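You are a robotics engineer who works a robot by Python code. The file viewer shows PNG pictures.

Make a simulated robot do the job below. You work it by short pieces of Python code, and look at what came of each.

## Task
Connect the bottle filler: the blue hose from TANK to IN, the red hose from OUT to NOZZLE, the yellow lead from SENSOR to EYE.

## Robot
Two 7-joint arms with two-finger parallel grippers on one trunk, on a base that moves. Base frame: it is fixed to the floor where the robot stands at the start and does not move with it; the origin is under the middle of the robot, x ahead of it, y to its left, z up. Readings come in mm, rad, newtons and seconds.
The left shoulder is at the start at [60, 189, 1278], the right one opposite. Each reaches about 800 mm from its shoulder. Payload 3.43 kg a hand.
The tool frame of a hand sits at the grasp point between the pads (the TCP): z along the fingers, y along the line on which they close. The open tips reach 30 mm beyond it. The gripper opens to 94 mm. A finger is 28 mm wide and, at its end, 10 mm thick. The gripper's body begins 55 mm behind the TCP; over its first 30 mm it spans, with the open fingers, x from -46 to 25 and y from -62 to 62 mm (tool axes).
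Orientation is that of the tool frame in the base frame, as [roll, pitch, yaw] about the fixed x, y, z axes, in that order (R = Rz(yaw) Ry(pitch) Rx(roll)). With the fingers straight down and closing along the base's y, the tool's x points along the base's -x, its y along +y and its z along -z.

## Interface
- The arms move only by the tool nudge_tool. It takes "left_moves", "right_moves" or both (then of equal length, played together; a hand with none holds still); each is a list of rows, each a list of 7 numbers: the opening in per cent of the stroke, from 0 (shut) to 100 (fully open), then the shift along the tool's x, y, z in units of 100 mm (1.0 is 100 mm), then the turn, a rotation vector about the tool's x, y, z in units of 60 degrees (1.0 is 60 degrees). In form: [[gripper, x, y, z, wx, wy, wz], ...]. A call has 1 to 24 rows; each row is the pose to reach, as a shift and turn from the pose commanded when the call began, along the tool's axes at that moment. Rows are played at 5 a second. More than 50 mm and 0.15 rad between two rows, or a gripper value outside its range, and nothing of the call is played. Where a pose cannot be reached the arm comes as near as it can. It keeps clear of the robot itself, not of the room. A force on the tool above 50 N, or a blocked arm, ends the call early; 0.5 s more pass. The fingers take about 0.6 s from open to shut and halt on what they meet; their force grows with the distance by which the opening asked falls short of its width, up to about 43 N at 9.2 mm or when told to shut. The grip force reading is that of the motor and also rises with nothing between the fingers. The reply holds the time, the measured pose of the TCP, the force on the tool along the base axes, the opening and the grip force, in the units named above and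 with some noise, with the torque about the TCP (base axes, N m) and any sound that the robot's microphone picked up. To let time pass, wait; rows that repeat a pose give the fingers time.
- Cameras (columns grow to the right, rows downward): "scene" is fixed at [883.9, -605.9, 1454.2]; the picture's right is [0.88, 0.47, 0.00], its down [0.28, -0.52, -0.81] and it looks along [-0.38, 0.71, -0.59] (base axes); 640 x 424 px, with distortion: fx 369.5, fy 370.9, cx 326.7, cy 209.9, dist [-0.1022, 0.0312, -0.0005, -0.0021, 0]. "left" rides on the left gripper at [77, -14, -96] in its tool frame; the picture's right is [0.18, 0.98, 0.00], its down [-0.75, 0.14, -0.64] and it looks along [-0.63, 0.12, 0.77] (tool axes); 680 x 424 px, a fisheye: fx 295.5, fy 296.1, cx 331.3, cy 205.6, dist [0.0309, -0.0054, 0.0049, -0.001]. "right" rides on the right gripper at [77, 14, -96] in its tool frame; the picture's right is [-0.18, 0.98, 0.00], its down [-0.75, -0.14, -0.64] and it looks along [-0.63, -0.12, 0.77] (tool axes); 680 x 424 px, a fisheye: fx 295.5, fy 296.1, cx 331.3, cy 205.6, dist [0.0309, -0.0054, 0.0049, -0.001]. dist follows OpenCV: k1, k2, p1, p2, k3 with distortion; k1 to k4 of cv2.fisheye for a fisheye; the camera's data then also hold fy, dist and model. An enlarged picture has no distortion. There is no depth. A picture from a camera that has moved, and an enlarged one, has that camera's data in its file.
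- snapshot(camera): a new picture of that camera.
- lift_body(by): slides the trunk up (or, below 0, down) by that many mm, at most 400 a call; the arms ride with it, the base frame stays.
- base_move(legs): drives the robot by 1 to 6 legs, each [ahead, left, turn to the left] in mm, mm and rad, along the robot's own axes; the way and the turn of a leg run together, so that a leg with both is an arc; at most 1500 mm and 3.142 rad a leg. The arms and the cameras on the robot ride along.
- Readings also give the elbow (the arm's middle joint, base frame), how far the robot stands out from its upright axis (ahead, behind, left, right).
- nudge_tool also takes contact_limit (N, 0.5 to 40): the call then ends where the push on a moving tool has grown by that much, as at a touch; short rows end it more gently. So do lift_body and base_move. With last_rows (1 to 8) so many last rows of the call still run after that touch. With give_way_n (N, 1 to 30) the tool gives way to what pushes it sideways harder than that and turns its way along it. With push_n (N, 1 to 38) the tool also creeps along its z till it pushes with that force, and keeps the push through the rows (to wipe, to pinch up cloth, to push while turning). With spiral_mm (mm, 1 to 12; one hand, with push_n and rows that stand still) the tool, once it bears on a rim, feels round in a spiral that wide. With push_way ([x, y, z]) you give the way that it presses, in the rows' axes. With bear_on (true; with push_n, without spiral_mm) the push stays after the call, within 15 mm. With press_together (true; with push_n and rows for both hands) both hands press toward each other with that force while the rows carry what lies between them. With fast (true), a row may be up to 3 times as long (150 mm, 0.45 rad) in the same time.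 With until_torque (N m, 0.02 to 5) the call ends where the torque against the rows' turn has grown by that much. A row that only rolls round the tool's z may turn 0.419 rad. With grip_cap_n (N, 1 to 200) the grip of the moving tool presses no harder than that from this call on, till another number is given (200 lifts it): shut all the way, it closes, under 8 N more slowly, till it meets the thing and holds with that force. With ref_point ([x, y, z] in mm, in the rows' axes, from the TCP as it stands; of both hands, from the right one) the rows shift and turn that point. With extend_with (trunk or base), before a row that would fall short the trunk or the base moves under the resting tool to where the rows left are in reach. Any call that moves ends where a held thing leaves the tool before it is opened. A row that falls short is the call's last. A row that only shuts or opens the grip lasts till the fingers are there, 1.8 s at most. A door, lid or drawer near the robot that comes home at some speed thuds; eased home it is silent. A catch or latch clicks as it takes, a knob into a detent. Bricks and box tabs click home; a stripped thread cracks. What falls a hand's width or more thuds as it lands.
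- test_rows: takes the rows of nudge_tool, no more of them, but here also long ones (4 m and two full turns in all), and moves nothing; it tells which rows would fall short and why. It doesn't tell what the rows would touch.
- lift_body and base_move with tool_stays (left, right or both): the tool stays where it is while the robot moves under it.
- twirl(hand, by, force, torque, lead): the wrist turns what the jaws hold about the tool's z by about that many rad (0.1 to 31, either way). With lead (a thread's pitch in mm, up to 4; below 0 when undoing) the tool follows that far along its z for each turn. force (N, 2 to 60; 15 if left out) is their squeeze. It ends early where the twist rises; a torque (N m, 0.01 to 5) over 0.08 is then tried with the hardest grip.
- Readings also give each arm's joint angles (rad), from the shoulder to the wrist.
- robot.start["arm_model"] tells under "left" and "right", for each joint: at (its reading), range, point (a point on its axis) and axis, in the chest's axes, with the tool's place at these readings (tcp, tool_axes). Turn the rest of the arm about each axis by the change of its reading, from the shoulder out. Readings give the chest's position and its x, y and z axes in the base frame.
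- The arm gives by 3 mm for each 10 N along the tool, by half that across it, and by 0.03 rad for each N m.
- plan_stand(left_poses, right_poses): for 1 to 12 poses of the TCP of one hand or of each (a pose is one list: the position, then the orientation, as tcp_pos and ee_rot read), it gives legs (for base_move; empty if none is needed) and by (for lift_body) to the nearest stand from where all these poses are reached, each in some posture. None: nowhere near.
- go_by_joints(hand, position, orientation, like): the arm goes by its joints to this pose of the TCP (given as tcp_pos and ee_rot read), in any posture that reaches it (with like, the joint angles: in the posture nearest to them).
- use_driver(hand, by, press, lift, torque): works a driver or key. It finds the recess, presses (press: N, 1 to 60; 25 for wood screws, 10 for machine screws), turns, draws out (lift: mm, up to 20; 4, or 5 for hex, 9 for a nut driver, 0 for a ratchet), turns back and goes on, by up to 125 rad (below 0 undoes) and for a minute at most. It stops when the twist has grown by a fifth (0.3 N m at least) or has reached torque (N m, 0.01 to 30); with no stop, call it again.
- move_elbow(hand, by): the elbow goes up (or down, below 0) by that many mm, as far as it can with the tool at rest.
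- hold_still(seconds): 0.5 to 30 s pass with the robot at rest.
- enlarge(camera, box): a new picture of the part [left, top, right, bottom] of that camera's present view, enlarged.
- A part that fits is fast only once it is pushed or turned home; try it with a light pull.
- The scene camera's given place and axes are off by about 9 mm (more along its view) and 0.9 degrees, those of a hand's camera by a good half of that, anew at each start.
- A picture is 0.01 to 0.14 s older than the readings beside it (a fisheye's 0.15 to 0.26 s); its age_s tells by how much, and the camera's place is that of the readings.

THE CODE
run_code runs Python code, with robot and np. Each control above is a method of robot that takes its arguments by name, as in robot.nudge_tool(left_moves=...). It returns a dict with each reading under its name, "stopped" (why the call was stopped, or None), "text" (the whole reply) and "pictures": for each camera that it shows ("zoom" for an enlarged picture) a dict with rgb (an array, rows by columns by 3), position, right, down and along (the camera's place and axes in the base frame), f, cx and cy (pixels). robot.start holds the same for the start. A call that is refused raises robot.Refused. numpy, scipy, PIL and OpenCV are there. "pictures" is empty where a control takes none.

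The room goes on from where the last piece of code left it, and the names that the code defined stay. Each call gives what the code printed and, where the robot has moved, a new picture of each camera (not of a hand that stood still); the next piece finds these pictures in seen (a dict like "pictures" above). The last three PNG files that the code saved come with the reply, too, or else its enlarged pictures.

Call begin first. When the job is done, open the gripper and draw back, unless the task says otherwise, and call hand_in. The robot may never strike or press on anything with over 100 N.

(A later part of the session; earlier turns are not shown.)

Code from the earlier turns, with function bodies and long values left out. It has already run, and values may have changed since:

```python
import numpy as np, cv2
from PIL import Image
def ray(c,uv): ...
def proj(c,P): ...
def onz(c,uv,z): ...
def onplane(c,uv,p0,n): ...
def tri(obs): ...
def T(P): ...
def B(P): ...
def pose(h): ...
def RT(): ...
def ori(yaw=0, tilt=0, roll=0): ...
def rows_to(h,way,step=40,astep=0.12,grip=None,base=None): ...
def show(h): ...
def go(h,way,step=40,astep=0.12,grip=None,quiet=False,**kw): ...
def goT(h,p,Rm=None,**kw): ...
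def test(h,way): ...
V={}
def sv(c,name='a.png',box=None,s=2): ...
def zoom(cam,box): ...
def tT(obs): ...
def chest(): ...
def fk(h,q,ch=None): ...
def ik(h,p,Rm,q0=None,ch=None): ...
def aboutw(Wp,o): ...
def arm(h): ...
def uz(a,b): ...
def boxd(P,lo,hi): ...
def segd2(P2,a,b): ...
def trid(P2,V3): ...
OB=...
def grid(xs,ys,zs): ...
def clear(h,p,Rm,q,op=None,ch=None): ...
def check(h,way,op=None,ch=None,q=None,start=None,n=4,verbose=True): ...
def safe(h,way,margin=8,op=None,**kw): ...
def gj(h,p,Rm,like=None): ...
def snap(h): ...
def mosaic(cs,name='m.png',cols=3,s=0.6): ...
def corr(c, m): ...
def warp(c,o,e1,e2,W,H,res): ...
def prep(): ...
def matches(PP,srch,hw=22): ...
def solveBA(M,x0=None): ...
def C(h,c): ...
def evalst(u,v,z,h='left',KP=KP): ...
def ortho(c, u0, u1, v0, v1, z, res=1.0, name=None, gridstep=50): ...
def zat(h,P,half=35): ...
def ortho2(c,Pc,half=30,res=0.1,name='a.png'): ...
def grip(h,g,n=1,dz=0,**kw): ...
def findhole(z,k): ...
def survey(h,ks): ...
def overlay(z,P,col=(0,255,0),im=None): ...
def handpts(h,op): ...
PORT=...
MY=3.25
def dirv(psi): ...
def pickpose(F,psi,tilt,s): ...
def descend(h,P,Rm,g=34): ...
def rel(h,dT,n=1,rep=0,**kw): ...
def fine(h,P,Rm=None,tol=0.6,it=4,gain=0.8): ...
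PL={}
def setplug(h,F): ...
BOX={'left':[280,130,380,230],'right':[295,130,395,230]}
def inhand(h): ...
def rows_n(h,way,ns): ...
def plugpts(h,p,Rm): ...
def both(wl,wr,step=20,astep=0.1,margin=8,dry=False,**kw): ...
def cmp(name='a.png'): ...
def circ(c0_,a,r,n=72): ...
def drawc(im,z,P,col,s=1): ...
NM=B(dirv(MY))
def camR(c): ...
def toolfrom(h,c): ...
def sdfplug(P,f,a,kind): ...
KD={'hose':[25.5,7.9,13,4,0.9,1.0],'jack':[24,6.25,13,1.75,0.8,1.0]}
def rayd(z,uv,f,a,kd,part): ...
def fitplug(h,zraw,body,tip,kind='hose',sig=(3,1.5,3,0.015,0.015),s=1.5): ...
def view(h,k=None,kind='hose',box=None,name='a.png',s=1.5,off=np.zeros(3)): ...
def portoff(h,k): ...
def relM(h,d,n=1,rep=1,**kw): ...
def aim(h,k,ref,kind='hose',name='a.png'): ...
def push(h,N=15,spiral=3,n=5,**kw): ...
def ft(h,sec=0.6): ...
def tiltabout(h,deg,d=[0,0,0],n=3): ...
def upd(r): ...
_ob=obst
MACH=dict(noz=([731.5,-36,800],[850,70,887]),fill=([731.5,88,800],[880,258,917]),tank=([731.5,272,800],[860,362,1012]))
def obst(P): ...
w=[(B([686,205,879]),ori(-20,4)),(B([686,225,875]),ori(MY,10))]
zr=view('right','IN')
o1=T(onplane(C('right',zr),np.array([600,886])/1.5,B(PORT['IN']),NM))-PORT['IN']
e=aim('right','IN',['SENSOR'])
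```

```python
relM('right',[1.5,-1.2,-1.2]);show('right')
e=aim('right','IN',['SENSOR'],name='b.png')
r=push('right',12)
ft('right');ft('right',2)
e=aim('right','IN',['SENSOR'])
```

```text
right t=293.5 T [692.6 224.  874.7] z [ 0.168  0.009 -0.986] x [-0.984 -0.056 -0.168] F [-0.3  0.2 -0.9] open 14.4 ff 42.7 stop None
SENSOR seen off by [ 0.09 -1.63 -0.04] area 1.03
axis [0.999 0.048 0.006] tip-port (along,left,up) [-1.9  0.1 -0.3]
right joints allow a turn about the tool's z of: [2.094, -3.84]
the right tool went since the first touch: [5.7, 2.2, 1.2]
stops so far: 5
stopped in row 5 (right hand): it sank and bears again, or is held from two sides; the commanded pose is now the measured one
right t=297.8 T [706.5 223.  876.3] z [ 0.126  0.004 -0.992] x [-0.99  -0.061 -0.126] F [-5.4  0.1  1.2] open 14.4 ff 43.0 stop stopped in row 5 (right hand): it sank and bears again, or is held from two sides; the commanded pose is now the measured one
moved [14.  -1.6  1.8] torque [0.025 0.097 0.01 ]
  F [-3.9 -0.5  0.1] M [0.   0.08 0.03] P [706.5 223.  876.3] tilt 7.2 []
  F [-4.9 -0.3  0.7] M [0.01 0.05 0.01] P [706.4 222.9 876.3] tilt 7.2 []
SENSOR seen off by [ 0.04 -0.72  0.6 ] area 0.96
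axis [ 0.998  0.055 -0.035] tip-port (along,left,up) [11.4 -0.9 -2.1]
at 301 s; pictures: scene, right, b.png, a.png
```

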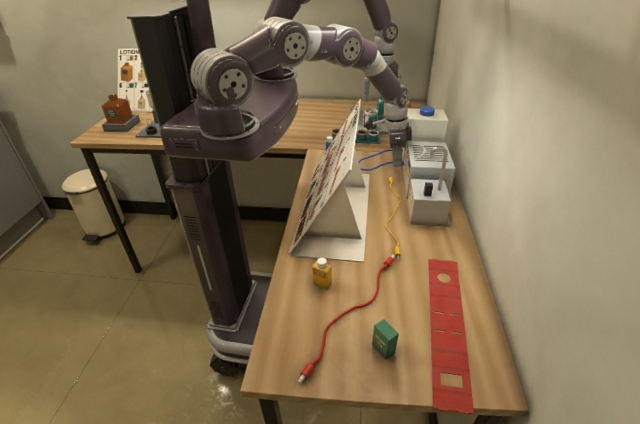

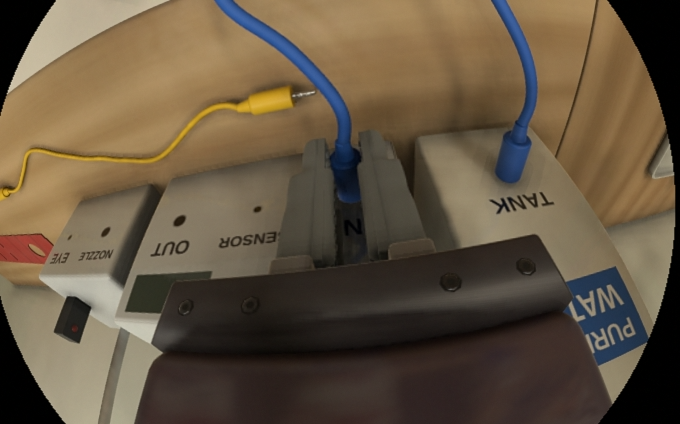

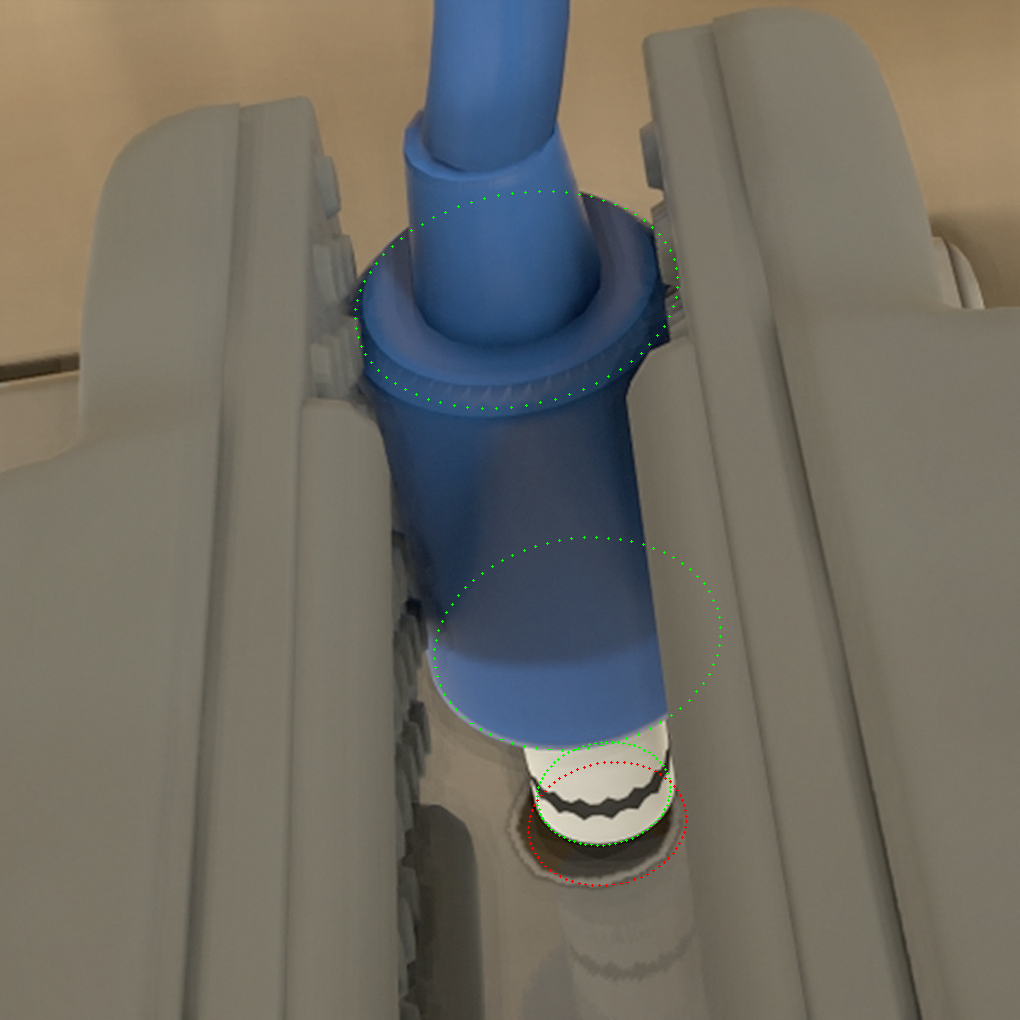

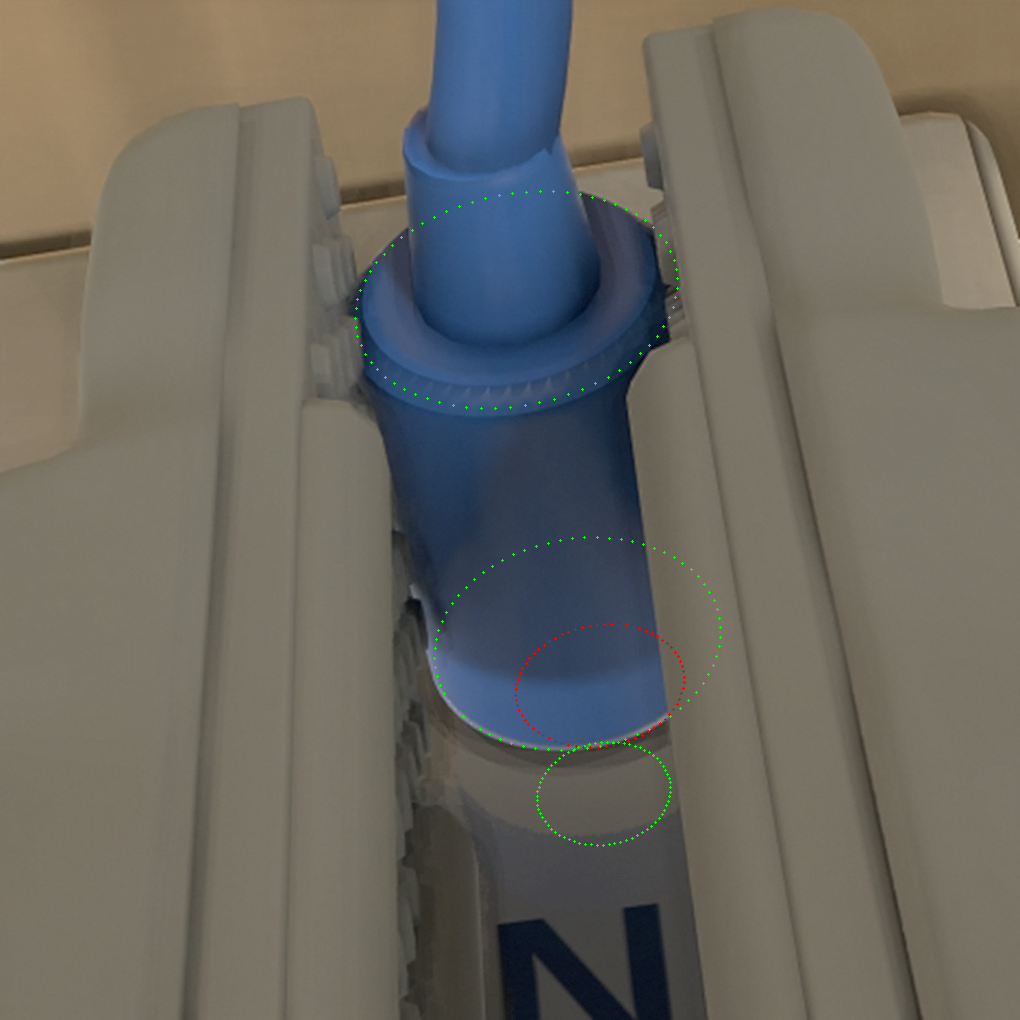

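```python
tiltabout('right',2.5);ft('right')
r=push('right',20,spiral=0,n=8)
ft('right');ft('right',2)
e=aim('right','IN',['SENSOR'])
```

```text
None []
  F [-2.6  0.7  0. ] M [0.03 0.11 0.05] P [705.5 222.2 874.2] tilt 9.6 []
  >> 304.2 heard: snap
right joints allow a turn about the tool's z of: [2.094, -3.84]
heard: snap
stops so far: 5
right t=304.2 T [710.2 223.8 874.3] z [ 0.159  0.003 -0.987] x [-0.985 -0.062 -0.159] F [-20.3  -0.9   4.2] open 14.4 ff 43.1 stop None
moved [4.7 1.3 0.1] torque [ 0.009  0.316 -0.02 ]
  F [-20.9   0.6   3.3] M [-0.03  0.29 -0.05] P [710.2 223.8 874.3] tilt 9.1 []
  F [-19.6  -0.5   2.4] M [ 0.01  0.31 -0.06] P [710.2 223.8 874.3] tilt 9.1 []
SENSOR seen off by [-0.02  0.37  0.67] area 0.95
axis [ 0.999  0.053 -0.005] tip-port (along,left,up) [16.3 -1.2 -2.5]
at 307 s; pictures: scene, right, a.png
```

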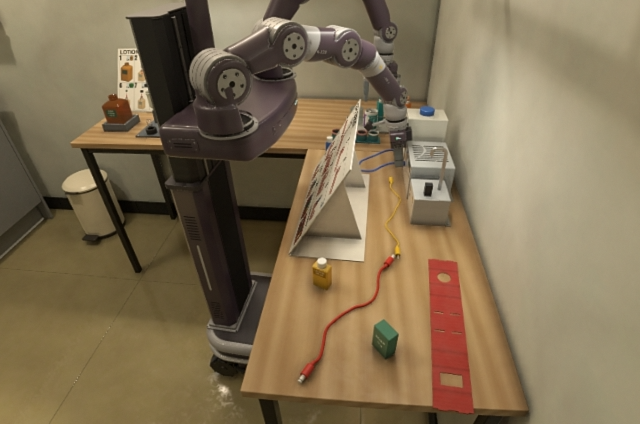

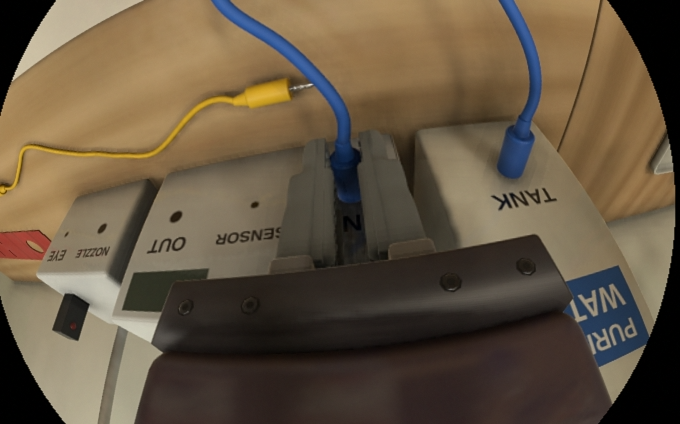

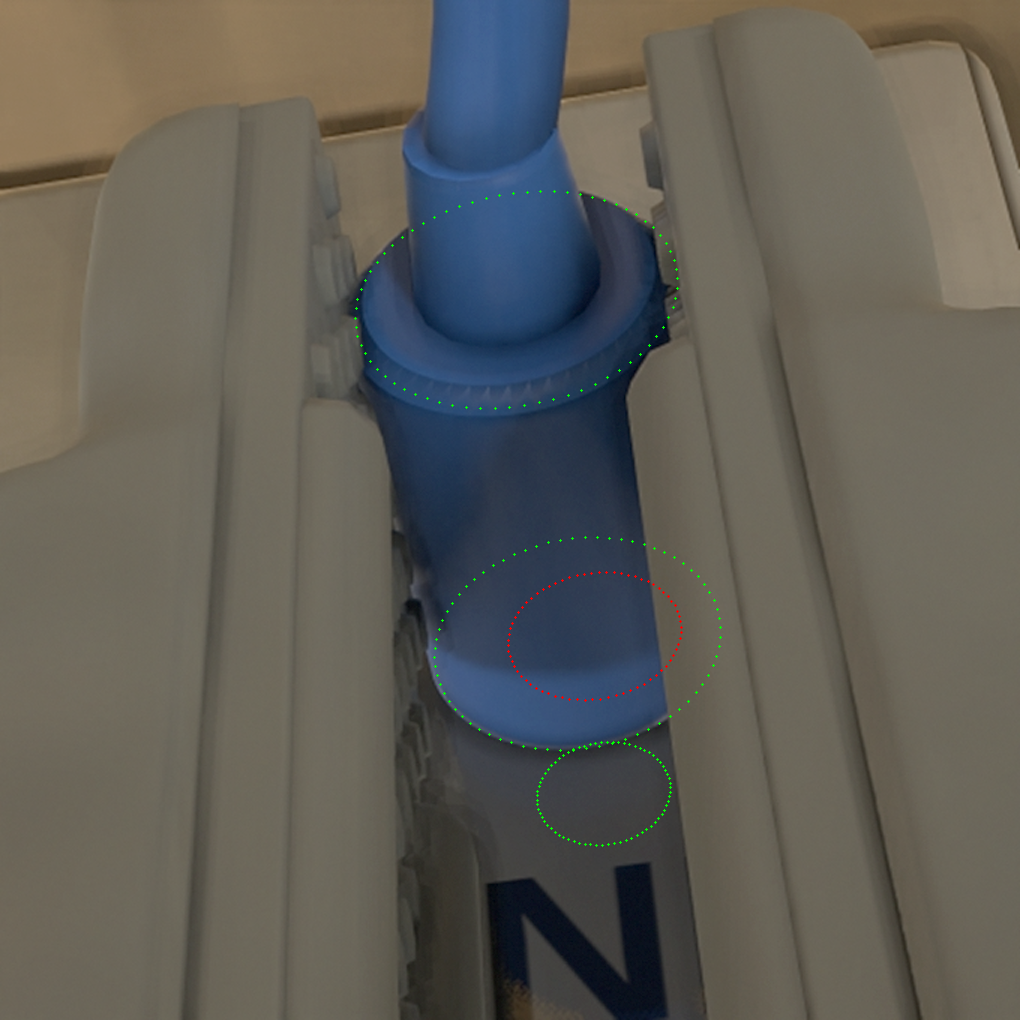

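```python
def pulltest(h,Fp=3.0):
    F=ft(h);p0=pose(h)[0]
    for i in range(14):
        st=float(np.clip((Fp+1-F[0])*0.12,0.5,2.0))
        relM(h,[-st,float(np.clip(F[1]*0.1,-.4,.4)),float(np.clip(F[2]*0.1,-.4,.4))]);F=ft(h)
        if F[0]>Fp: break
        if np.linalg.norm(pose(h)[0]-p0)>4: print('came out');return False
    print('held',F[0],'moved',np.linalg.norm(pose(h)[0]-p0).round(1));return F[0]>Fp
ok=pulltest('right')
e=aim('right','IN',['SENSOR'])
if ok:
    relM('right',[0.6,0,0]);ft('right')
    grip('right',32,n=2)
    relM('right',[-10,0,8],n=3);show('right')
    safe('right',[(B([692,220,897]),ori(MY,8))],margin=5,step=10)
    upd(robot.hold_still(seconds=0.5))
    sv(snap('right'),'b.png')
```

```text
F [-19.4   0.2   2. ] M [ 0.01  0.32 -0.07] P [710.2 223.8 874.3] tilt 9.1 []
  F [-15.5   3.1  -0.6] M [0.07 0.32 0.04] P [710.1 223.6 874.3] tilt 9.1 []
  F [-10.6   1.5  -1.3] M [ 0.04  0.25 -0.05] P [710.1 223.6 874.2] tilt 9.2 []
  F [-8.9  1.1 -0.5] M [ 0.04  0.18 -0.01] P [710.  223.6 874.1] tilt 9.3 []
  F [-4.  -1.5  0.8] M [-0.02  0.05 -0.05] P [709.9 223.7 874. ] tilt 9.6 []
  F [-0.5 -2.3 -0.3] M [-0.04  0.01 -0.1 ] P [709.9 223.8 873.9] tilt 9.9 []
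  F [-0.2 -2.7  0.4] M [-0.11  0.03 -0.06] P [709.9 223.8 873.9] tilt 9.8 []
  F [-0.7 -0.3 -0.1] M [-0.03 -0.03 -0.05] P [709.8 223.7 873.9] tilt 9.7 []
  F [ 2.  -2.9  0.2] M [-0.03 -0.06 -0.07] P [709.7 223.8 873.8] tilt 9.9 []
  F [ 4.4 -3.  -0.9] M [-0.06 -0.13 -0.04] P [710.4 223.8 873.4] tilt 10.1 []
held 4.3829704363900035 moved 0.9
SENSOR seen off by [ 0.03 -0.54 -0.58] area 0.97
axis [0.999 0.051 0.013] tip-port (along,left,up) [15.8 -0.9 -1.8]
  F [ 1.9 -0.8  0.7] M [-0.01 -0.07 -0.01] P [710.4 223.7 873.5] tilt 10.0 []
right t=320.3 T [710.  223.8 874.2] z [ 0.172  0.007 -0.985] x [-0.983 -0.06  -0.172] F [-0.4  0.  -1. ] open 30.4 ff 0.1 stop None
right t=321.4 T [697.9 222.2 883.5] z [ 0.172  0.01  -0.985] x [-0.983 -0.063 -0.172] F [-0.3  0.1  0. ] open 30.4 ff 0.1 stop None
 check right ikerr 0.0 [('fing/fill', 22), ('body/tank', 25), ('fing2/fill', 26), ('box/tank', 27)] q [-0.82  1.12  0.35  0.95 -0.16  0.62  0.87]
right t=322.3 T [692.9 221.8 895.4] z [ 0.139  0.012 -0.99 ] x [-0.989 -0.054 -0.14 ] F [-0.2 -0.3 -0.3] open 30.4 ff 0.0 stop None
at 323 s; pictures: scene, right, a.png, b.png
```

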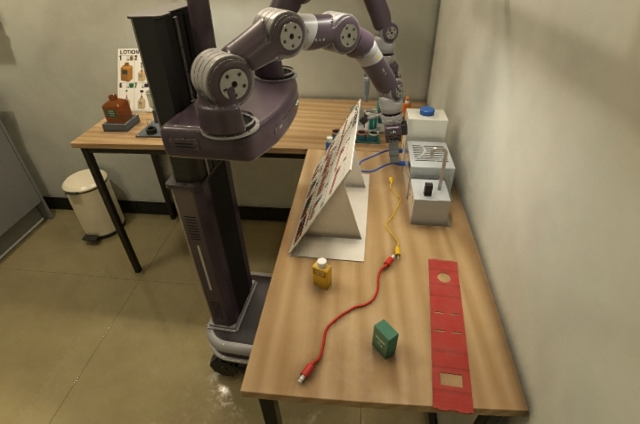

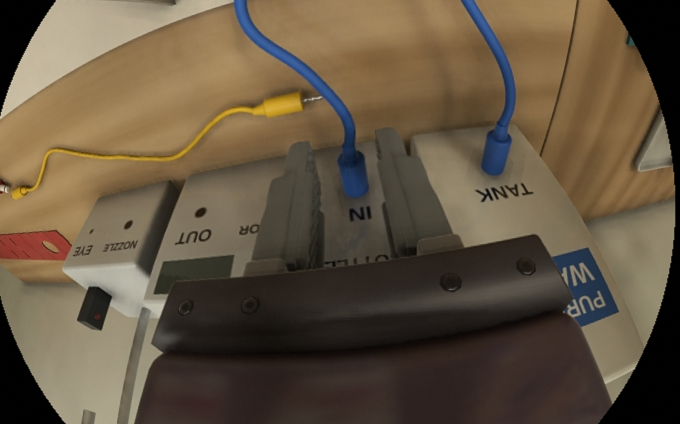

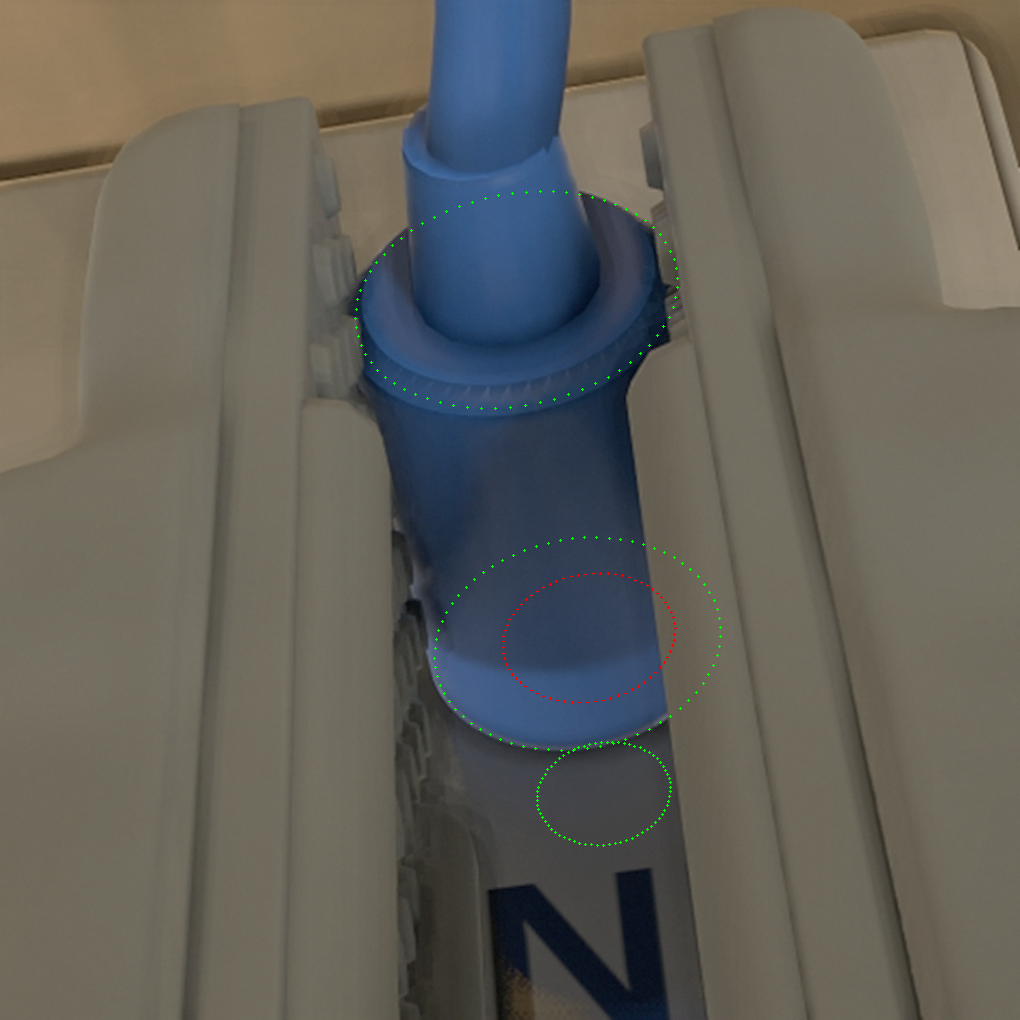

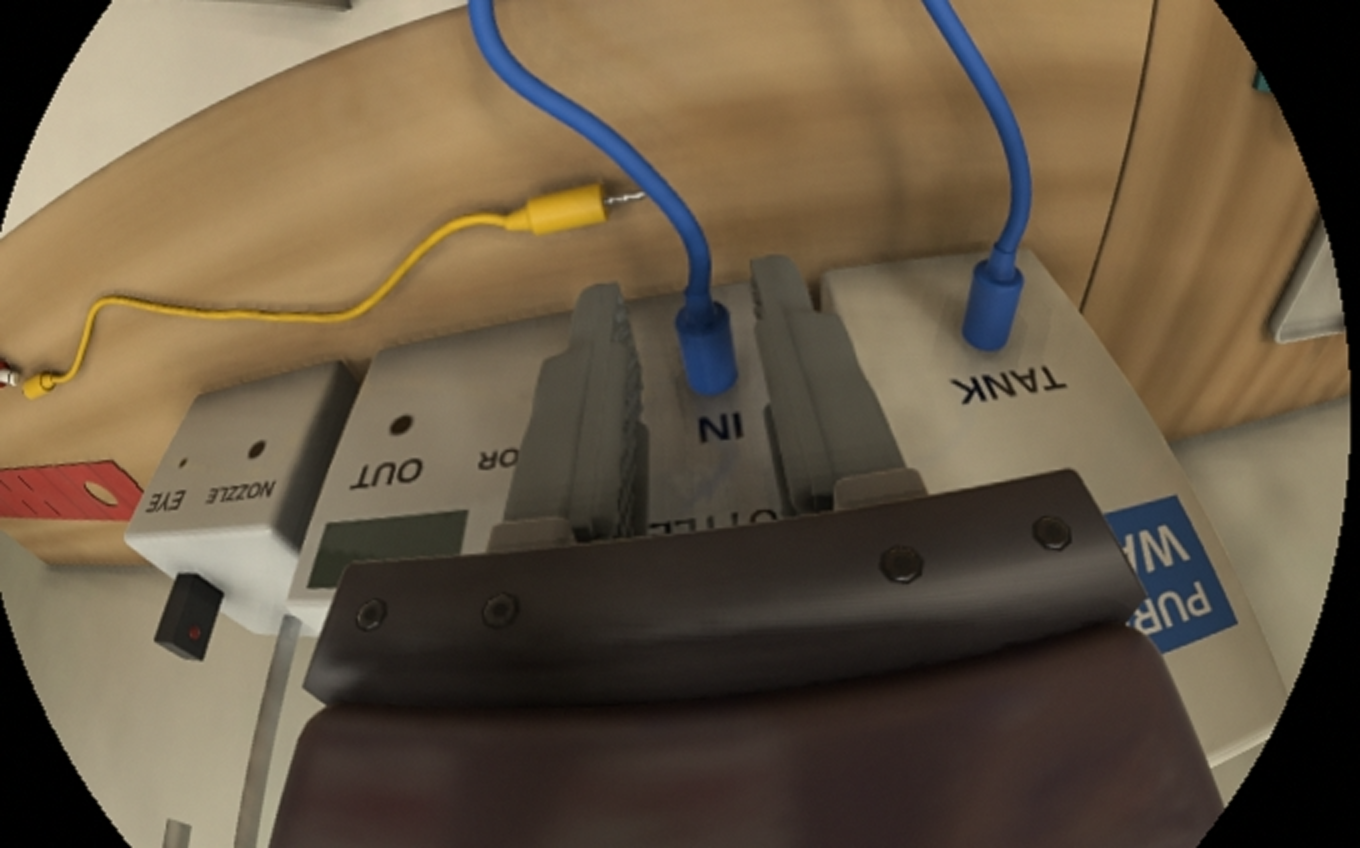

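```python
w=[(B([688,195,899]),ori(-25,3)),(B([688,160,899]),ori(-50)),(B([692,40,899]),ori(-65)),(B([700,-120,905]),ori(-80))]
print(test('right',w));safe('right',w,step=25,astep=0.1)
w=[(B([655,415,1010]),ori(-90)),(B([668,400,960]),ori(-90))]
OB['lefttab']=([560,515,800],[900,900,965]);OB['rack']=([420,440,800],[620,520,860])
print(test('left',w));safe('left',w,step=15)
upd(robot.hold_still(seconds=0.5))
z1=zat('left',B(PORT['TANK'])-12*NM,25);z2=zat('left',B(PORT['IN'])-12*NM,25)
def seated(z,k,kind='hose'):
    im=(255*(z['rgb']/255.)**0.7).astype(np.uint8);L,R=KD[kind][:2]
    for s_ in (0,-L): drawc(im,z,circ(B(PORT[k])+s_*NM,NM,R),(0,255,0))
    return im
Image.fromarray(np.hstack([seated(z1,'TANK'),seated(z2,'IN')])).save('a.png')
zs=zoom('scene',[375,135,425,185]);Image.fromarray(zs['rgb']).resize((1280,844)).save('b.png')
```

```text
every row is in reach
 check right ikerr 0.0 [('fing2/fill', 15), ('body/tank', 15), ('body/neck', 16), ('fing/fill', 19)] q [-0.09  0.71  0.64  1.44  0.    0.35  1.46]
right t=328.1 T [ 700.9 -122.4  906.1] z [-0.001 -0.002 -1.   ] x [-0.178  0.984 -0.002] F [-0.4  0.1  0.3] open 30.4 ff 0.1 stop None
every row is in reach
 check left ikerr 0.0 [('body/tank', 15), ('fing/tank', 24), ('fing2/tank', 24), ('box/tank', 33)] q [ 0.47  0.69  0.35  1.71  0.    0.39 -2.03]
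left t=329.8 T [668.7 399.4 960.3] z [ 0.005 -0.001 -1.   ] x [-0.     1.    -0.001] F [ 0.8  1.4 -1.6] open 94.0 ff 0.1 stop None
at 330 s; pictures: scene, right, left, a.png, b.png
```

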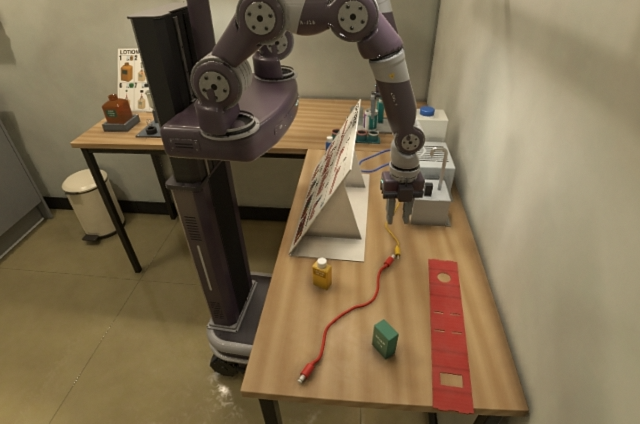

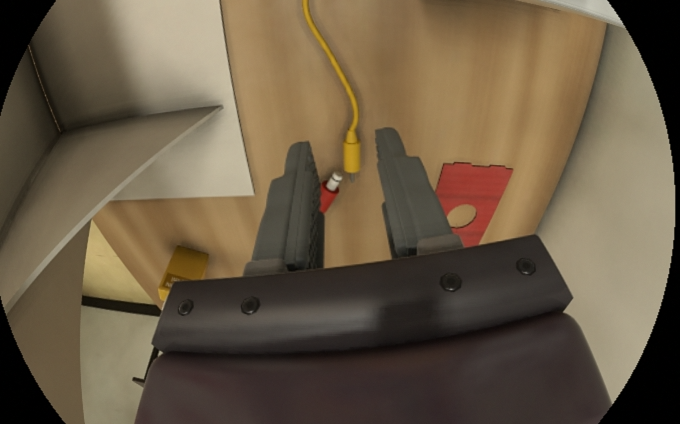

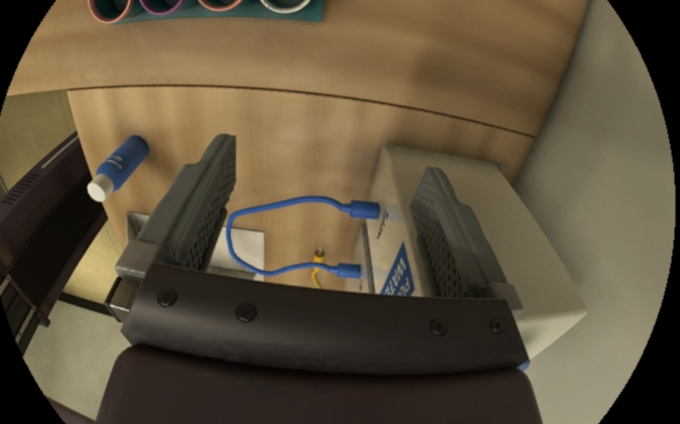

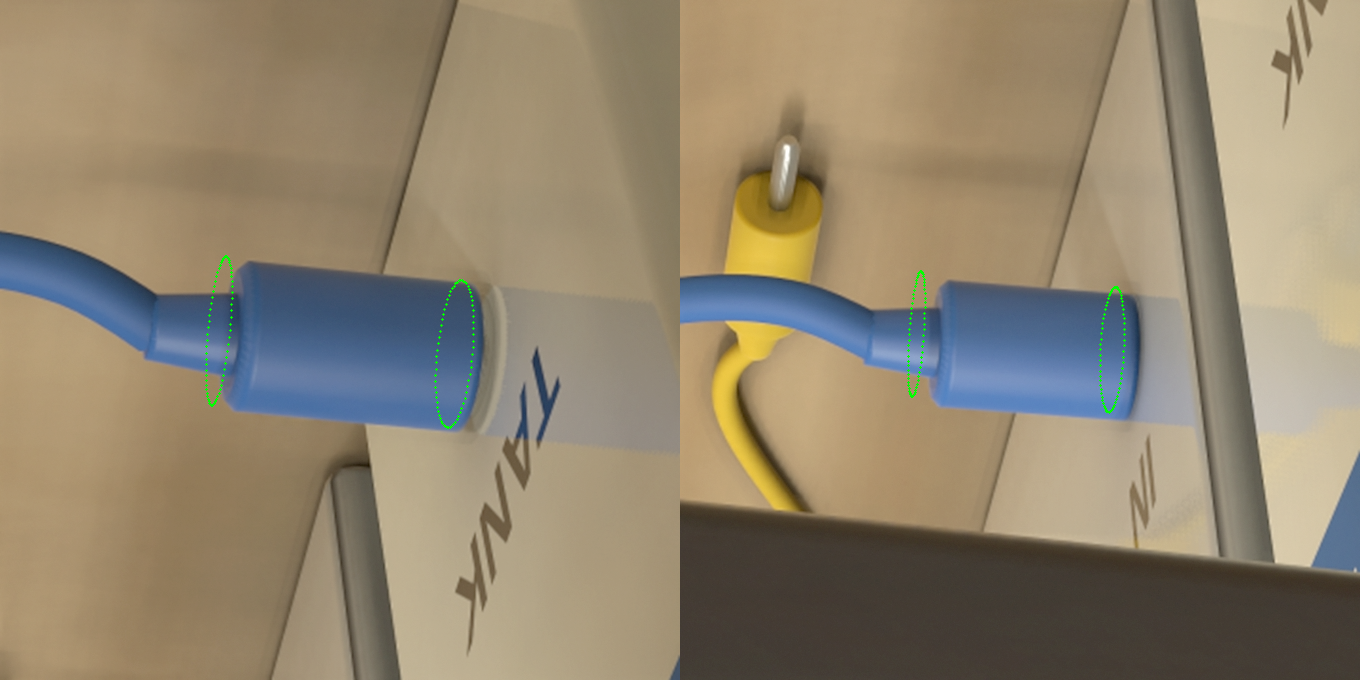

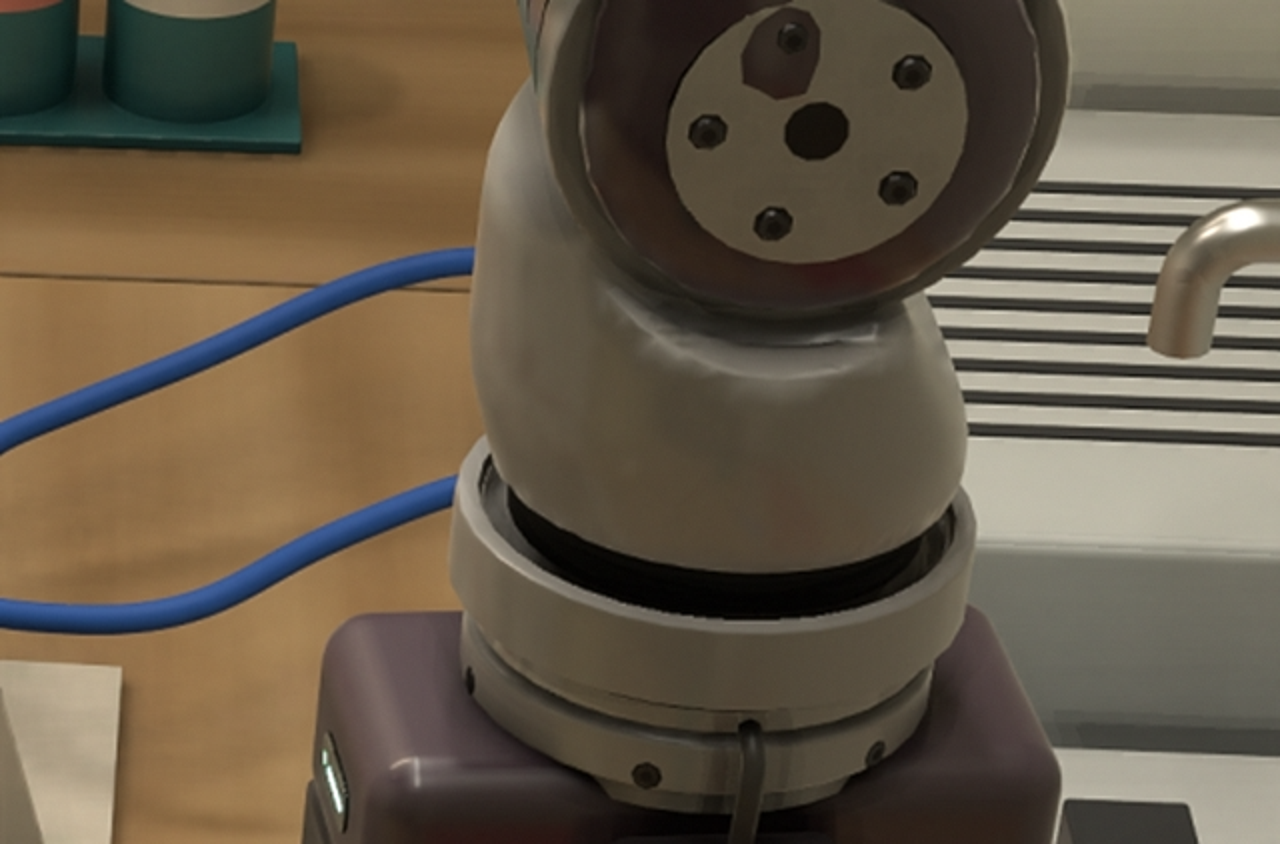

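```python
w=[(B([650,400,1000]),ori(-80)),(B([635,370,1000]),ori(MY))]
print(test('left',w));safe('left',w,astep=0.13,grip=36,op=94)
r=upd(robot.base_move(legs=[[0,-190,0]],tool_stays='both'));print(r['stopped'],T([*r['robot x, y, heading'][:2],0]),r['robot x, y, heading']);show('left');show('right');arm('left')
assert not r['stopped']
w=[(B([660,330,940]),ori(MY,12)),(B([680,315,905]),ori(MY,28))]
print(test('left',w));safe('left',w,astep=0.06,step=12);arm('left')
upd(robot.hold_still(seconds=0.5))
```

```text
every row is in reach
 check left ikerr 0.0 [('fing/tank', 29), ('fing2/tank', 29), ('body/tank', 31), ('box/tank', 45)] q [ 0.44  0.49  0.38  1.9   0.    0.36 -0.36]
left t=333.5 T [ 634.8  370.2 1000.3] z [-0.003  0.002 -1.   ] x [-0.998 -0.062  0.003] F [-0.5  0.8  0.6] open 33.6 ff 0.1 stop None
None [ 247.584 -144.28     0.   ] [282.0, -50.9, 0.337]
left t=337.9 T [634.5 372.7 999.3] z [-0.003  0.003 -1.   ] x [-0.998 -0.062  0.003] F [ 0.8 -0.3  0.2] open 33.6 ff 0.2 stop None
right t=337.9 T [ 702.9 -119.1  906. ] z [-0.002 -0.008 -1.   ] x [-0.177  0.984 -0.007] F [ 0.3 -1.  -0.1] open 30.4 ff 0.0 stop None
left q [ 0.815  0.777  0.244  1.452 -0.005  0.668 -0.733]
[[313.0, 41.0, 1230.0], [391.0, 121.0, 1343.0], [498.0, 231.0, 1396.0], [555.0, 289.0, 1350.0], [634.0, 370.0, 1205.0]]
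every row is in reach
 check left ikerr 0.0 [('fing/tank', 20), ('box/tank', 32), ('fing2/tank', 34), ('fing/fill', 37)] q [ 0.8   0.48  1.27  0.9   1.24  0.33 -1.88]
left t=340.8 T [681.2 313.5 903.3] z [ 0.468  0.028 -0.883] x [-0.882 -0.047 -0.469] F [-0.4 -0.2  0.3] open 33.6 ff 0.1 stop None
left q [ 0.794  0.506  1.185  1.004  1.381  0.321 -2.032]
[[313.0, 42.0, 1230.0], [368.0, 96.0, 1369.0], [477.0, 204.0, 1315.0], [526.0, 252.0, 1252.0], [583.0, 307.0, 1086.0]]
at 341 s; pictures: scene, left
```

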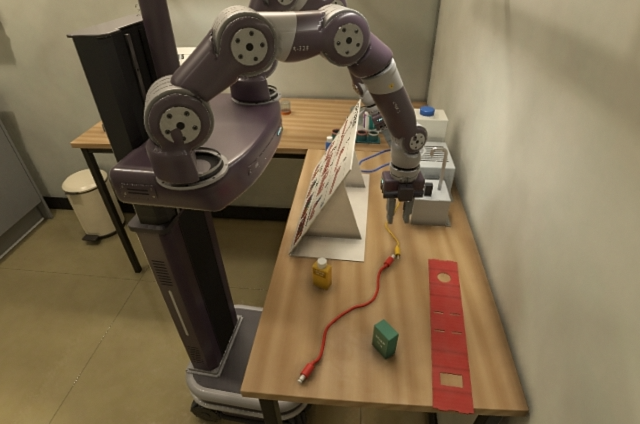

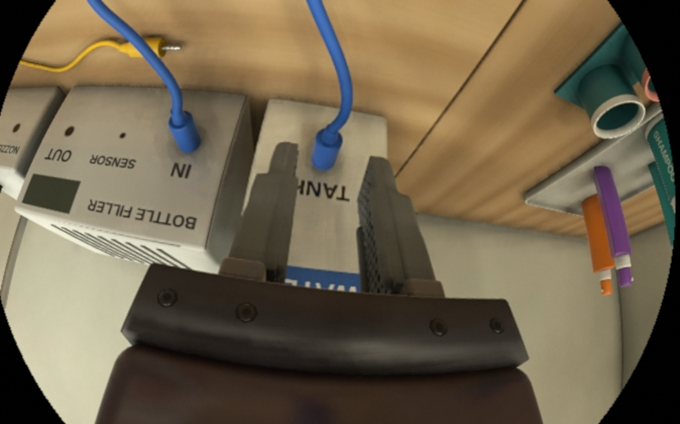

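```python
Rm=ori(MY,28)
safe('left',[(B([694,315.2,870]),Rm)],margin=3,step=5,contact_limit=4)
upd(robot.hold_still(seconds=0.5))
zr=robot.enlarge(camera='left',box=BOX['left'])['pictures']['zoom'];p,R1=toolfrom('left',zr)
PL['left']=(R1.T@(B(PORT['TANK'])-1.2*NM-p),R1.T@NM);print(PL['left'])
zr=view('left')
```

```text
check left ikerr 0.0 [('fing/tank', 6), ('box/tank', 18), ('fing2/tank', 20), ('fing/fill', 32)] q [ 0.77  0.67  1.15  0.88  1.4   0.31 -2.03]
left t=343.4 T [693.5 315.3 871.5] z [ 0.468  0.023 -0.883] x [-0.882 -0.047 -0.469] F [ 0.5 -1.2 -0.3] open 33.6 ff 0.1 stop None
(array([-18.768,  -1.143,  33.023]), array([-0.882,  0.002,  0.471]))
at 344 s; pictures: scene, left, a.png
```

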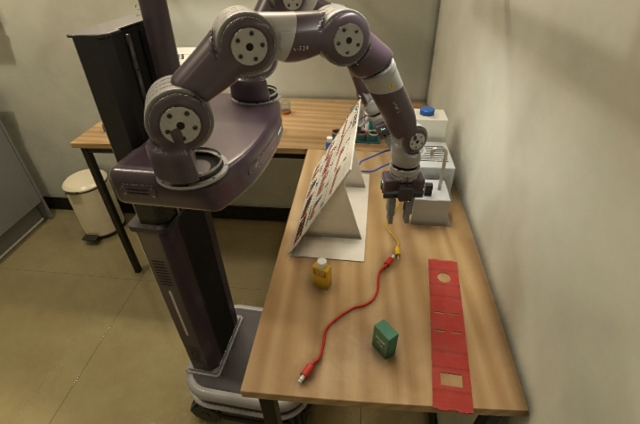

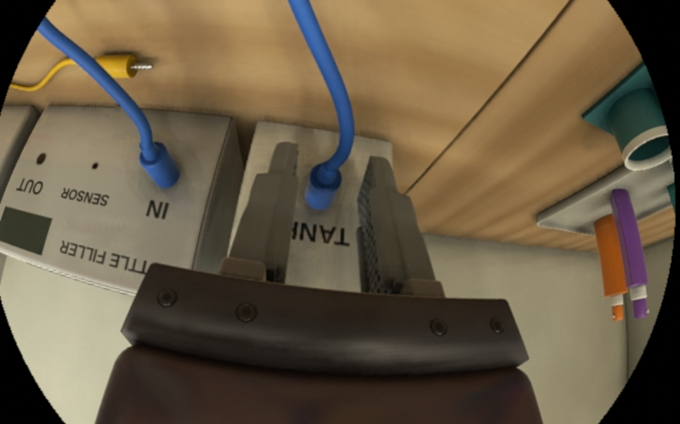

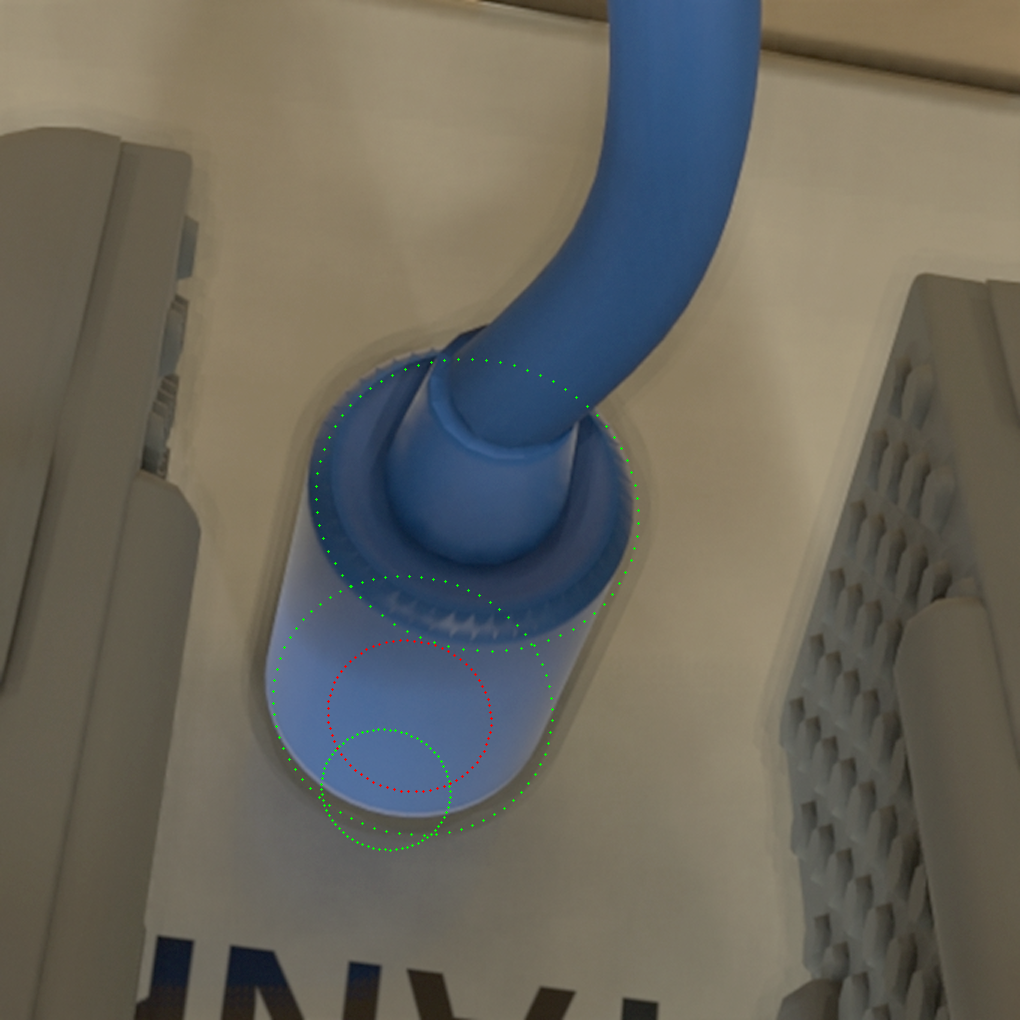

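```python
relM('left',[0.5,-2.0,-1.5]);show('left')
zr=robot.enlarge(camera='left',box=BOX['left'])['pictures']['zoom'];p,R1=toolfrom('left',zr);print(R1.T@(B(PORT['TANK'])-1.2*NM-p))
grip('left',0,n=2,grip_cap_n=10);F=ft('left')
if abs(F[1])>2.5:
    relM('left',[0,float(np.clip(F[1]*0.18,-1.2,1.2)),0]);F=ft('left')
grip('left',0,n=3,grip_cap_n=200);F=ft('left')
ZB=inhand('left')
r=push('left',20,spiral=0,n=8);ft('left')
ZA=inhand('left')
Image.fromarray(np.hstack([ZB['rgb'],ZA['rgb']])).save('a.png')
```

```text
left t=344.3 T [693.9 314.5 870.7] z [ 0.472  0.026 -0.881] x [-0.88  -0.047 -0.472] F [ 0.2 -0.3 -0.1] open 33.6 ff 0.0 stop None
[-19.141  -0.162  33.225]
left t=346.3 T [694.3 314.1 870.6] z [ 0.463  0.022 -0.886] x [-0.885 -0.053 -0.464] F [ 2.  -2.   0.5] open 15.4 ff 6.8 stop None
  F [ 2.9 -2.2  0. ] M [-0.04  0.01 -0.09] P [694.3 314.2 870.6] tilt 27.6 []
left t=347.6 T [694.3 314.3 870.6] z [ 0.467  0.017 -0.884] x [-0.883 -0.05  -0.467] F [ 0.8 -2.5 -0.7] open 14.5 ff 36.5 stop None
  F [ 0.4 -3.  -0.1] M [-0.06  0.01 -0.16] P [694.3 314.3 870.6] tilt 27.7 []
left joints allow a turn about the tool's z of: [1.745, -5.76]
stops so far: 5
left t=350.0 T [695.5 313.4 871.2] z [ 0.46   0.012 -0.888] x [-0.886 -0.054 -0.46 ] F [-19.5  -3.    4.2] open 14.4 ff 37.1 stop None
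moved [ 1.2 -1.   0.6] torque [-0.06   0.128 -0.11 ]
  F [-19.7  -1.9   4.1] M [-0.08  0.17 -0.11] P [695.5 313.4 871.2] tilt 27.1 []
at 351 s; pictures: scene, left, a.png
```

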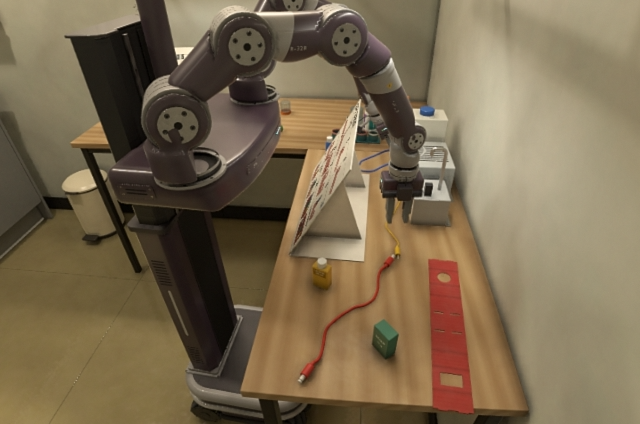

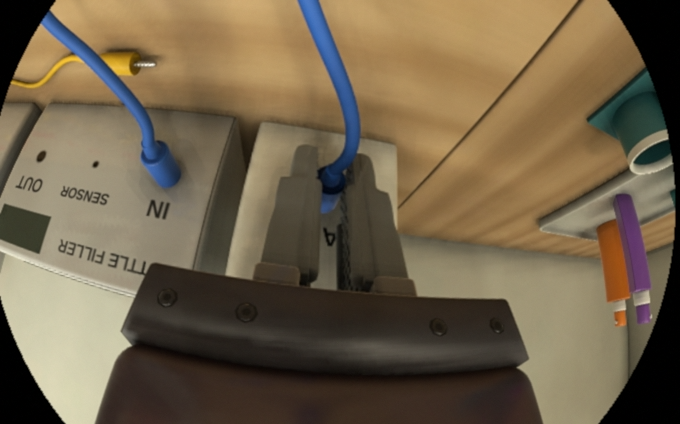

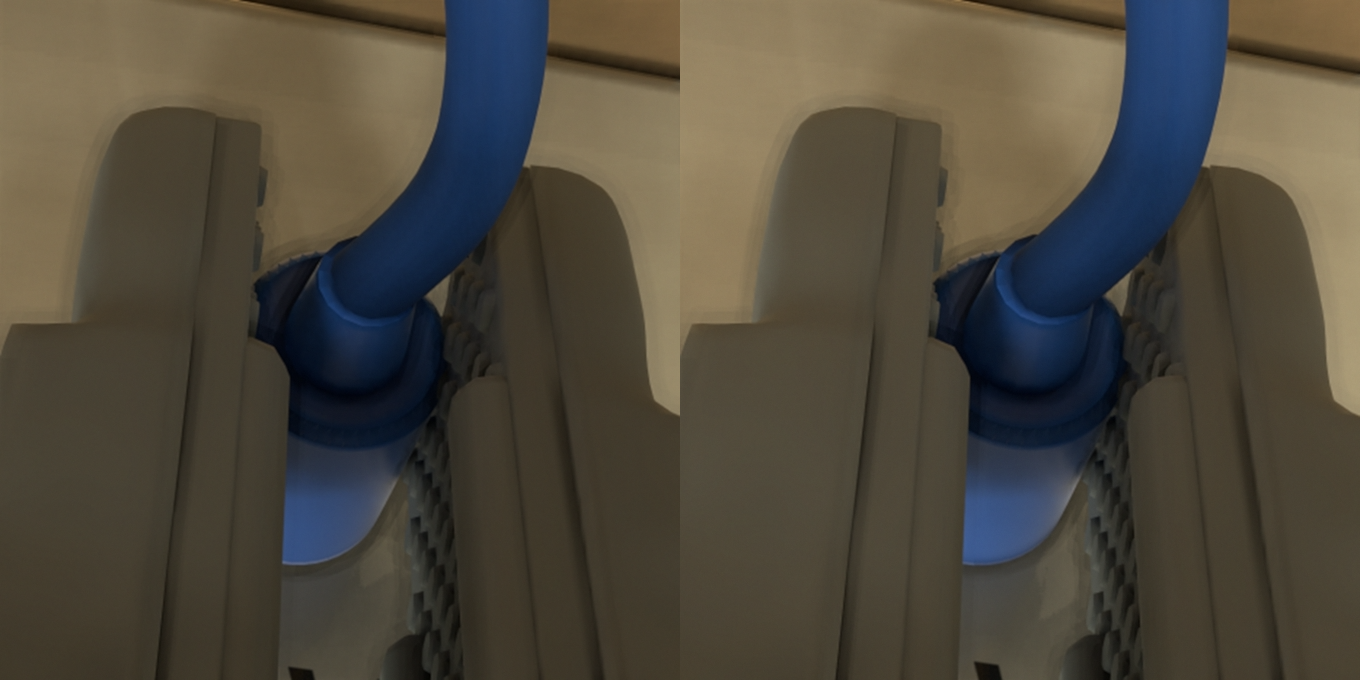

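```python
ok=pulltest('left')
relM('left',[0.6,0,0]);ft('left')
grip('left',36,n=2)
relM('left',[-10,0,12],n=3);show('left')
w=[(B([676,317,910]),ori(MY,26)),(B([655,340,950]),ori(MY,12)),(B([635,375,990]),ori(MY,0))]
print(test('left',w));safe('left',w,astep=0.06,step=12);arm('left')
w=[(B([650,402,990]),ori(-80)),(B([668,402,960]),ori(-90))]
print(test('left',w));safe('left',w,astep=0.13,grip=100)
upd(robot.hold_still(seconds=0.5))
z1=zat('left',B(PORT['TANK'])-12*NM,25);z2=zat('left',B(PORT['IN'])-12*NM,25)
Image.fromarray(np.hstack([seated(z1,'TANK'),seated(z2,'IN')])).save('a.png')
```

```text
F [-19.4  -2.4   2.8] M [-0.05  0.19 -0.08] P [695.5 313.4 871.2] tilt 27.1 []
  F [-18.1  -1.8   2.6] M [-0.04  0.2  -0.06] P [695.6 313.2 871.1] tilt 27.2 []
  F [-12.7  -1.9   0.2] M [-0.05  0.21 -0.07] P [695.6 313.3 871.1] tilt 27.3 []
  F [-8.6 -3.1  0.4] M [-0.04  0.18 -0.1 ] P [695.5 313.3 871.1] tilt 27.4 []
  F [-8.  -0.2 -0.1] M [-0.03  0.14 -0.06] P [695.5 313.2 871. ] tilt 27.6 []
  F [-1.9 -2.1 -0.4] M [-0.05  0.11 -0.12] P [695.5 313.3 870.9] tilt 27.6 []
  F [-0.6  0.4 -3. ] M [ 0.03  0.19 -0.02] P [695.4 313.1 871. ] tilt 27.6 []
  F [-1.4  1.  -3.5] M [-0.02  0.18  0.02] P [695.4 313.1 871. ] tilt 27.6 []
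  F [-1.5  0.6 -0.6] M [-0.    0.2   0.01] P [695.4 313.1 871. ] tilt 27.6 []
  F [ 2.8  1.3 -1.1] M [0.05 0.11 0.  ] P [695.4 313.1 871. ] tilt 27.7 []
  F [ 5.9  1.4 -0.5] M [0.05 0.11 0.02] P [695.4 313.1 870.9] tilt 27.8 []
held 5.923154812712964 moved 0.4
  F [2.4 0.3 0.6] M [0.02 0.14 0.01] P [695.4 313.1 871. ] tilt 27.8 []
left t=365.6 T [694.5 313.9 870.5] z [ 0.471  0.021 -0.882] x [-0.88  -0.052 -0.472] F [-0.6  0.   0.2] open 33.2 ff 0.0 stop None
left t=366.5 T [684.  310.8 882. ] z [ 0.471  0.021 -0.882] x [-0.88  -0.052 -0.472] F [0.1 0.5 0.5] open 33.2 ff 0.1 stop None
every row is in reach
 check left ikerr 0.0 [('fing/tank', 20), ('box/tank', 31), ('fing2/tank', 34), ('fing/fill', 37)] q [ 0.82  0.74  0.39  1.33  0.    0.68 -0.75]
left t=369.6 T [634.7 376.2 991.5] z [ 0.002  0.005 -1.   ] x [-0.998 -0.056 -0.002] F [0.3 0.2 0.7] open 33.2 ff 0.0 stop None
left q [ 0.82   0.805  0.241  1.438 -0.003  0.653 -0.745]
[[314.0, 42.0, 1230.0], [393.0, 124.0, 1340.0], [501.0, 235.0, 1389.0], [557.0, 293.0, 1342.0], [635.0, 374.0, 1196.0]]
every row is in reach
 check left ikerr 0.0 [('body/tank', 17), ('box/tank', 33), ('fing2/tank', 34), ('fing/tank', 38)] q [ 0.81  1.02  0.17  1.2   0.    0.75 -2.36]
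left t=373.0 T [667.7 401.9 959.8] z [-0.007 -0.005 -1.   ] x [-0.001  1.    -0.005] F [ 0.1 -0.7  0.7] open 93.9 ff 0.1 stop None
at 373 s; pictures: scene, left, a.png
```

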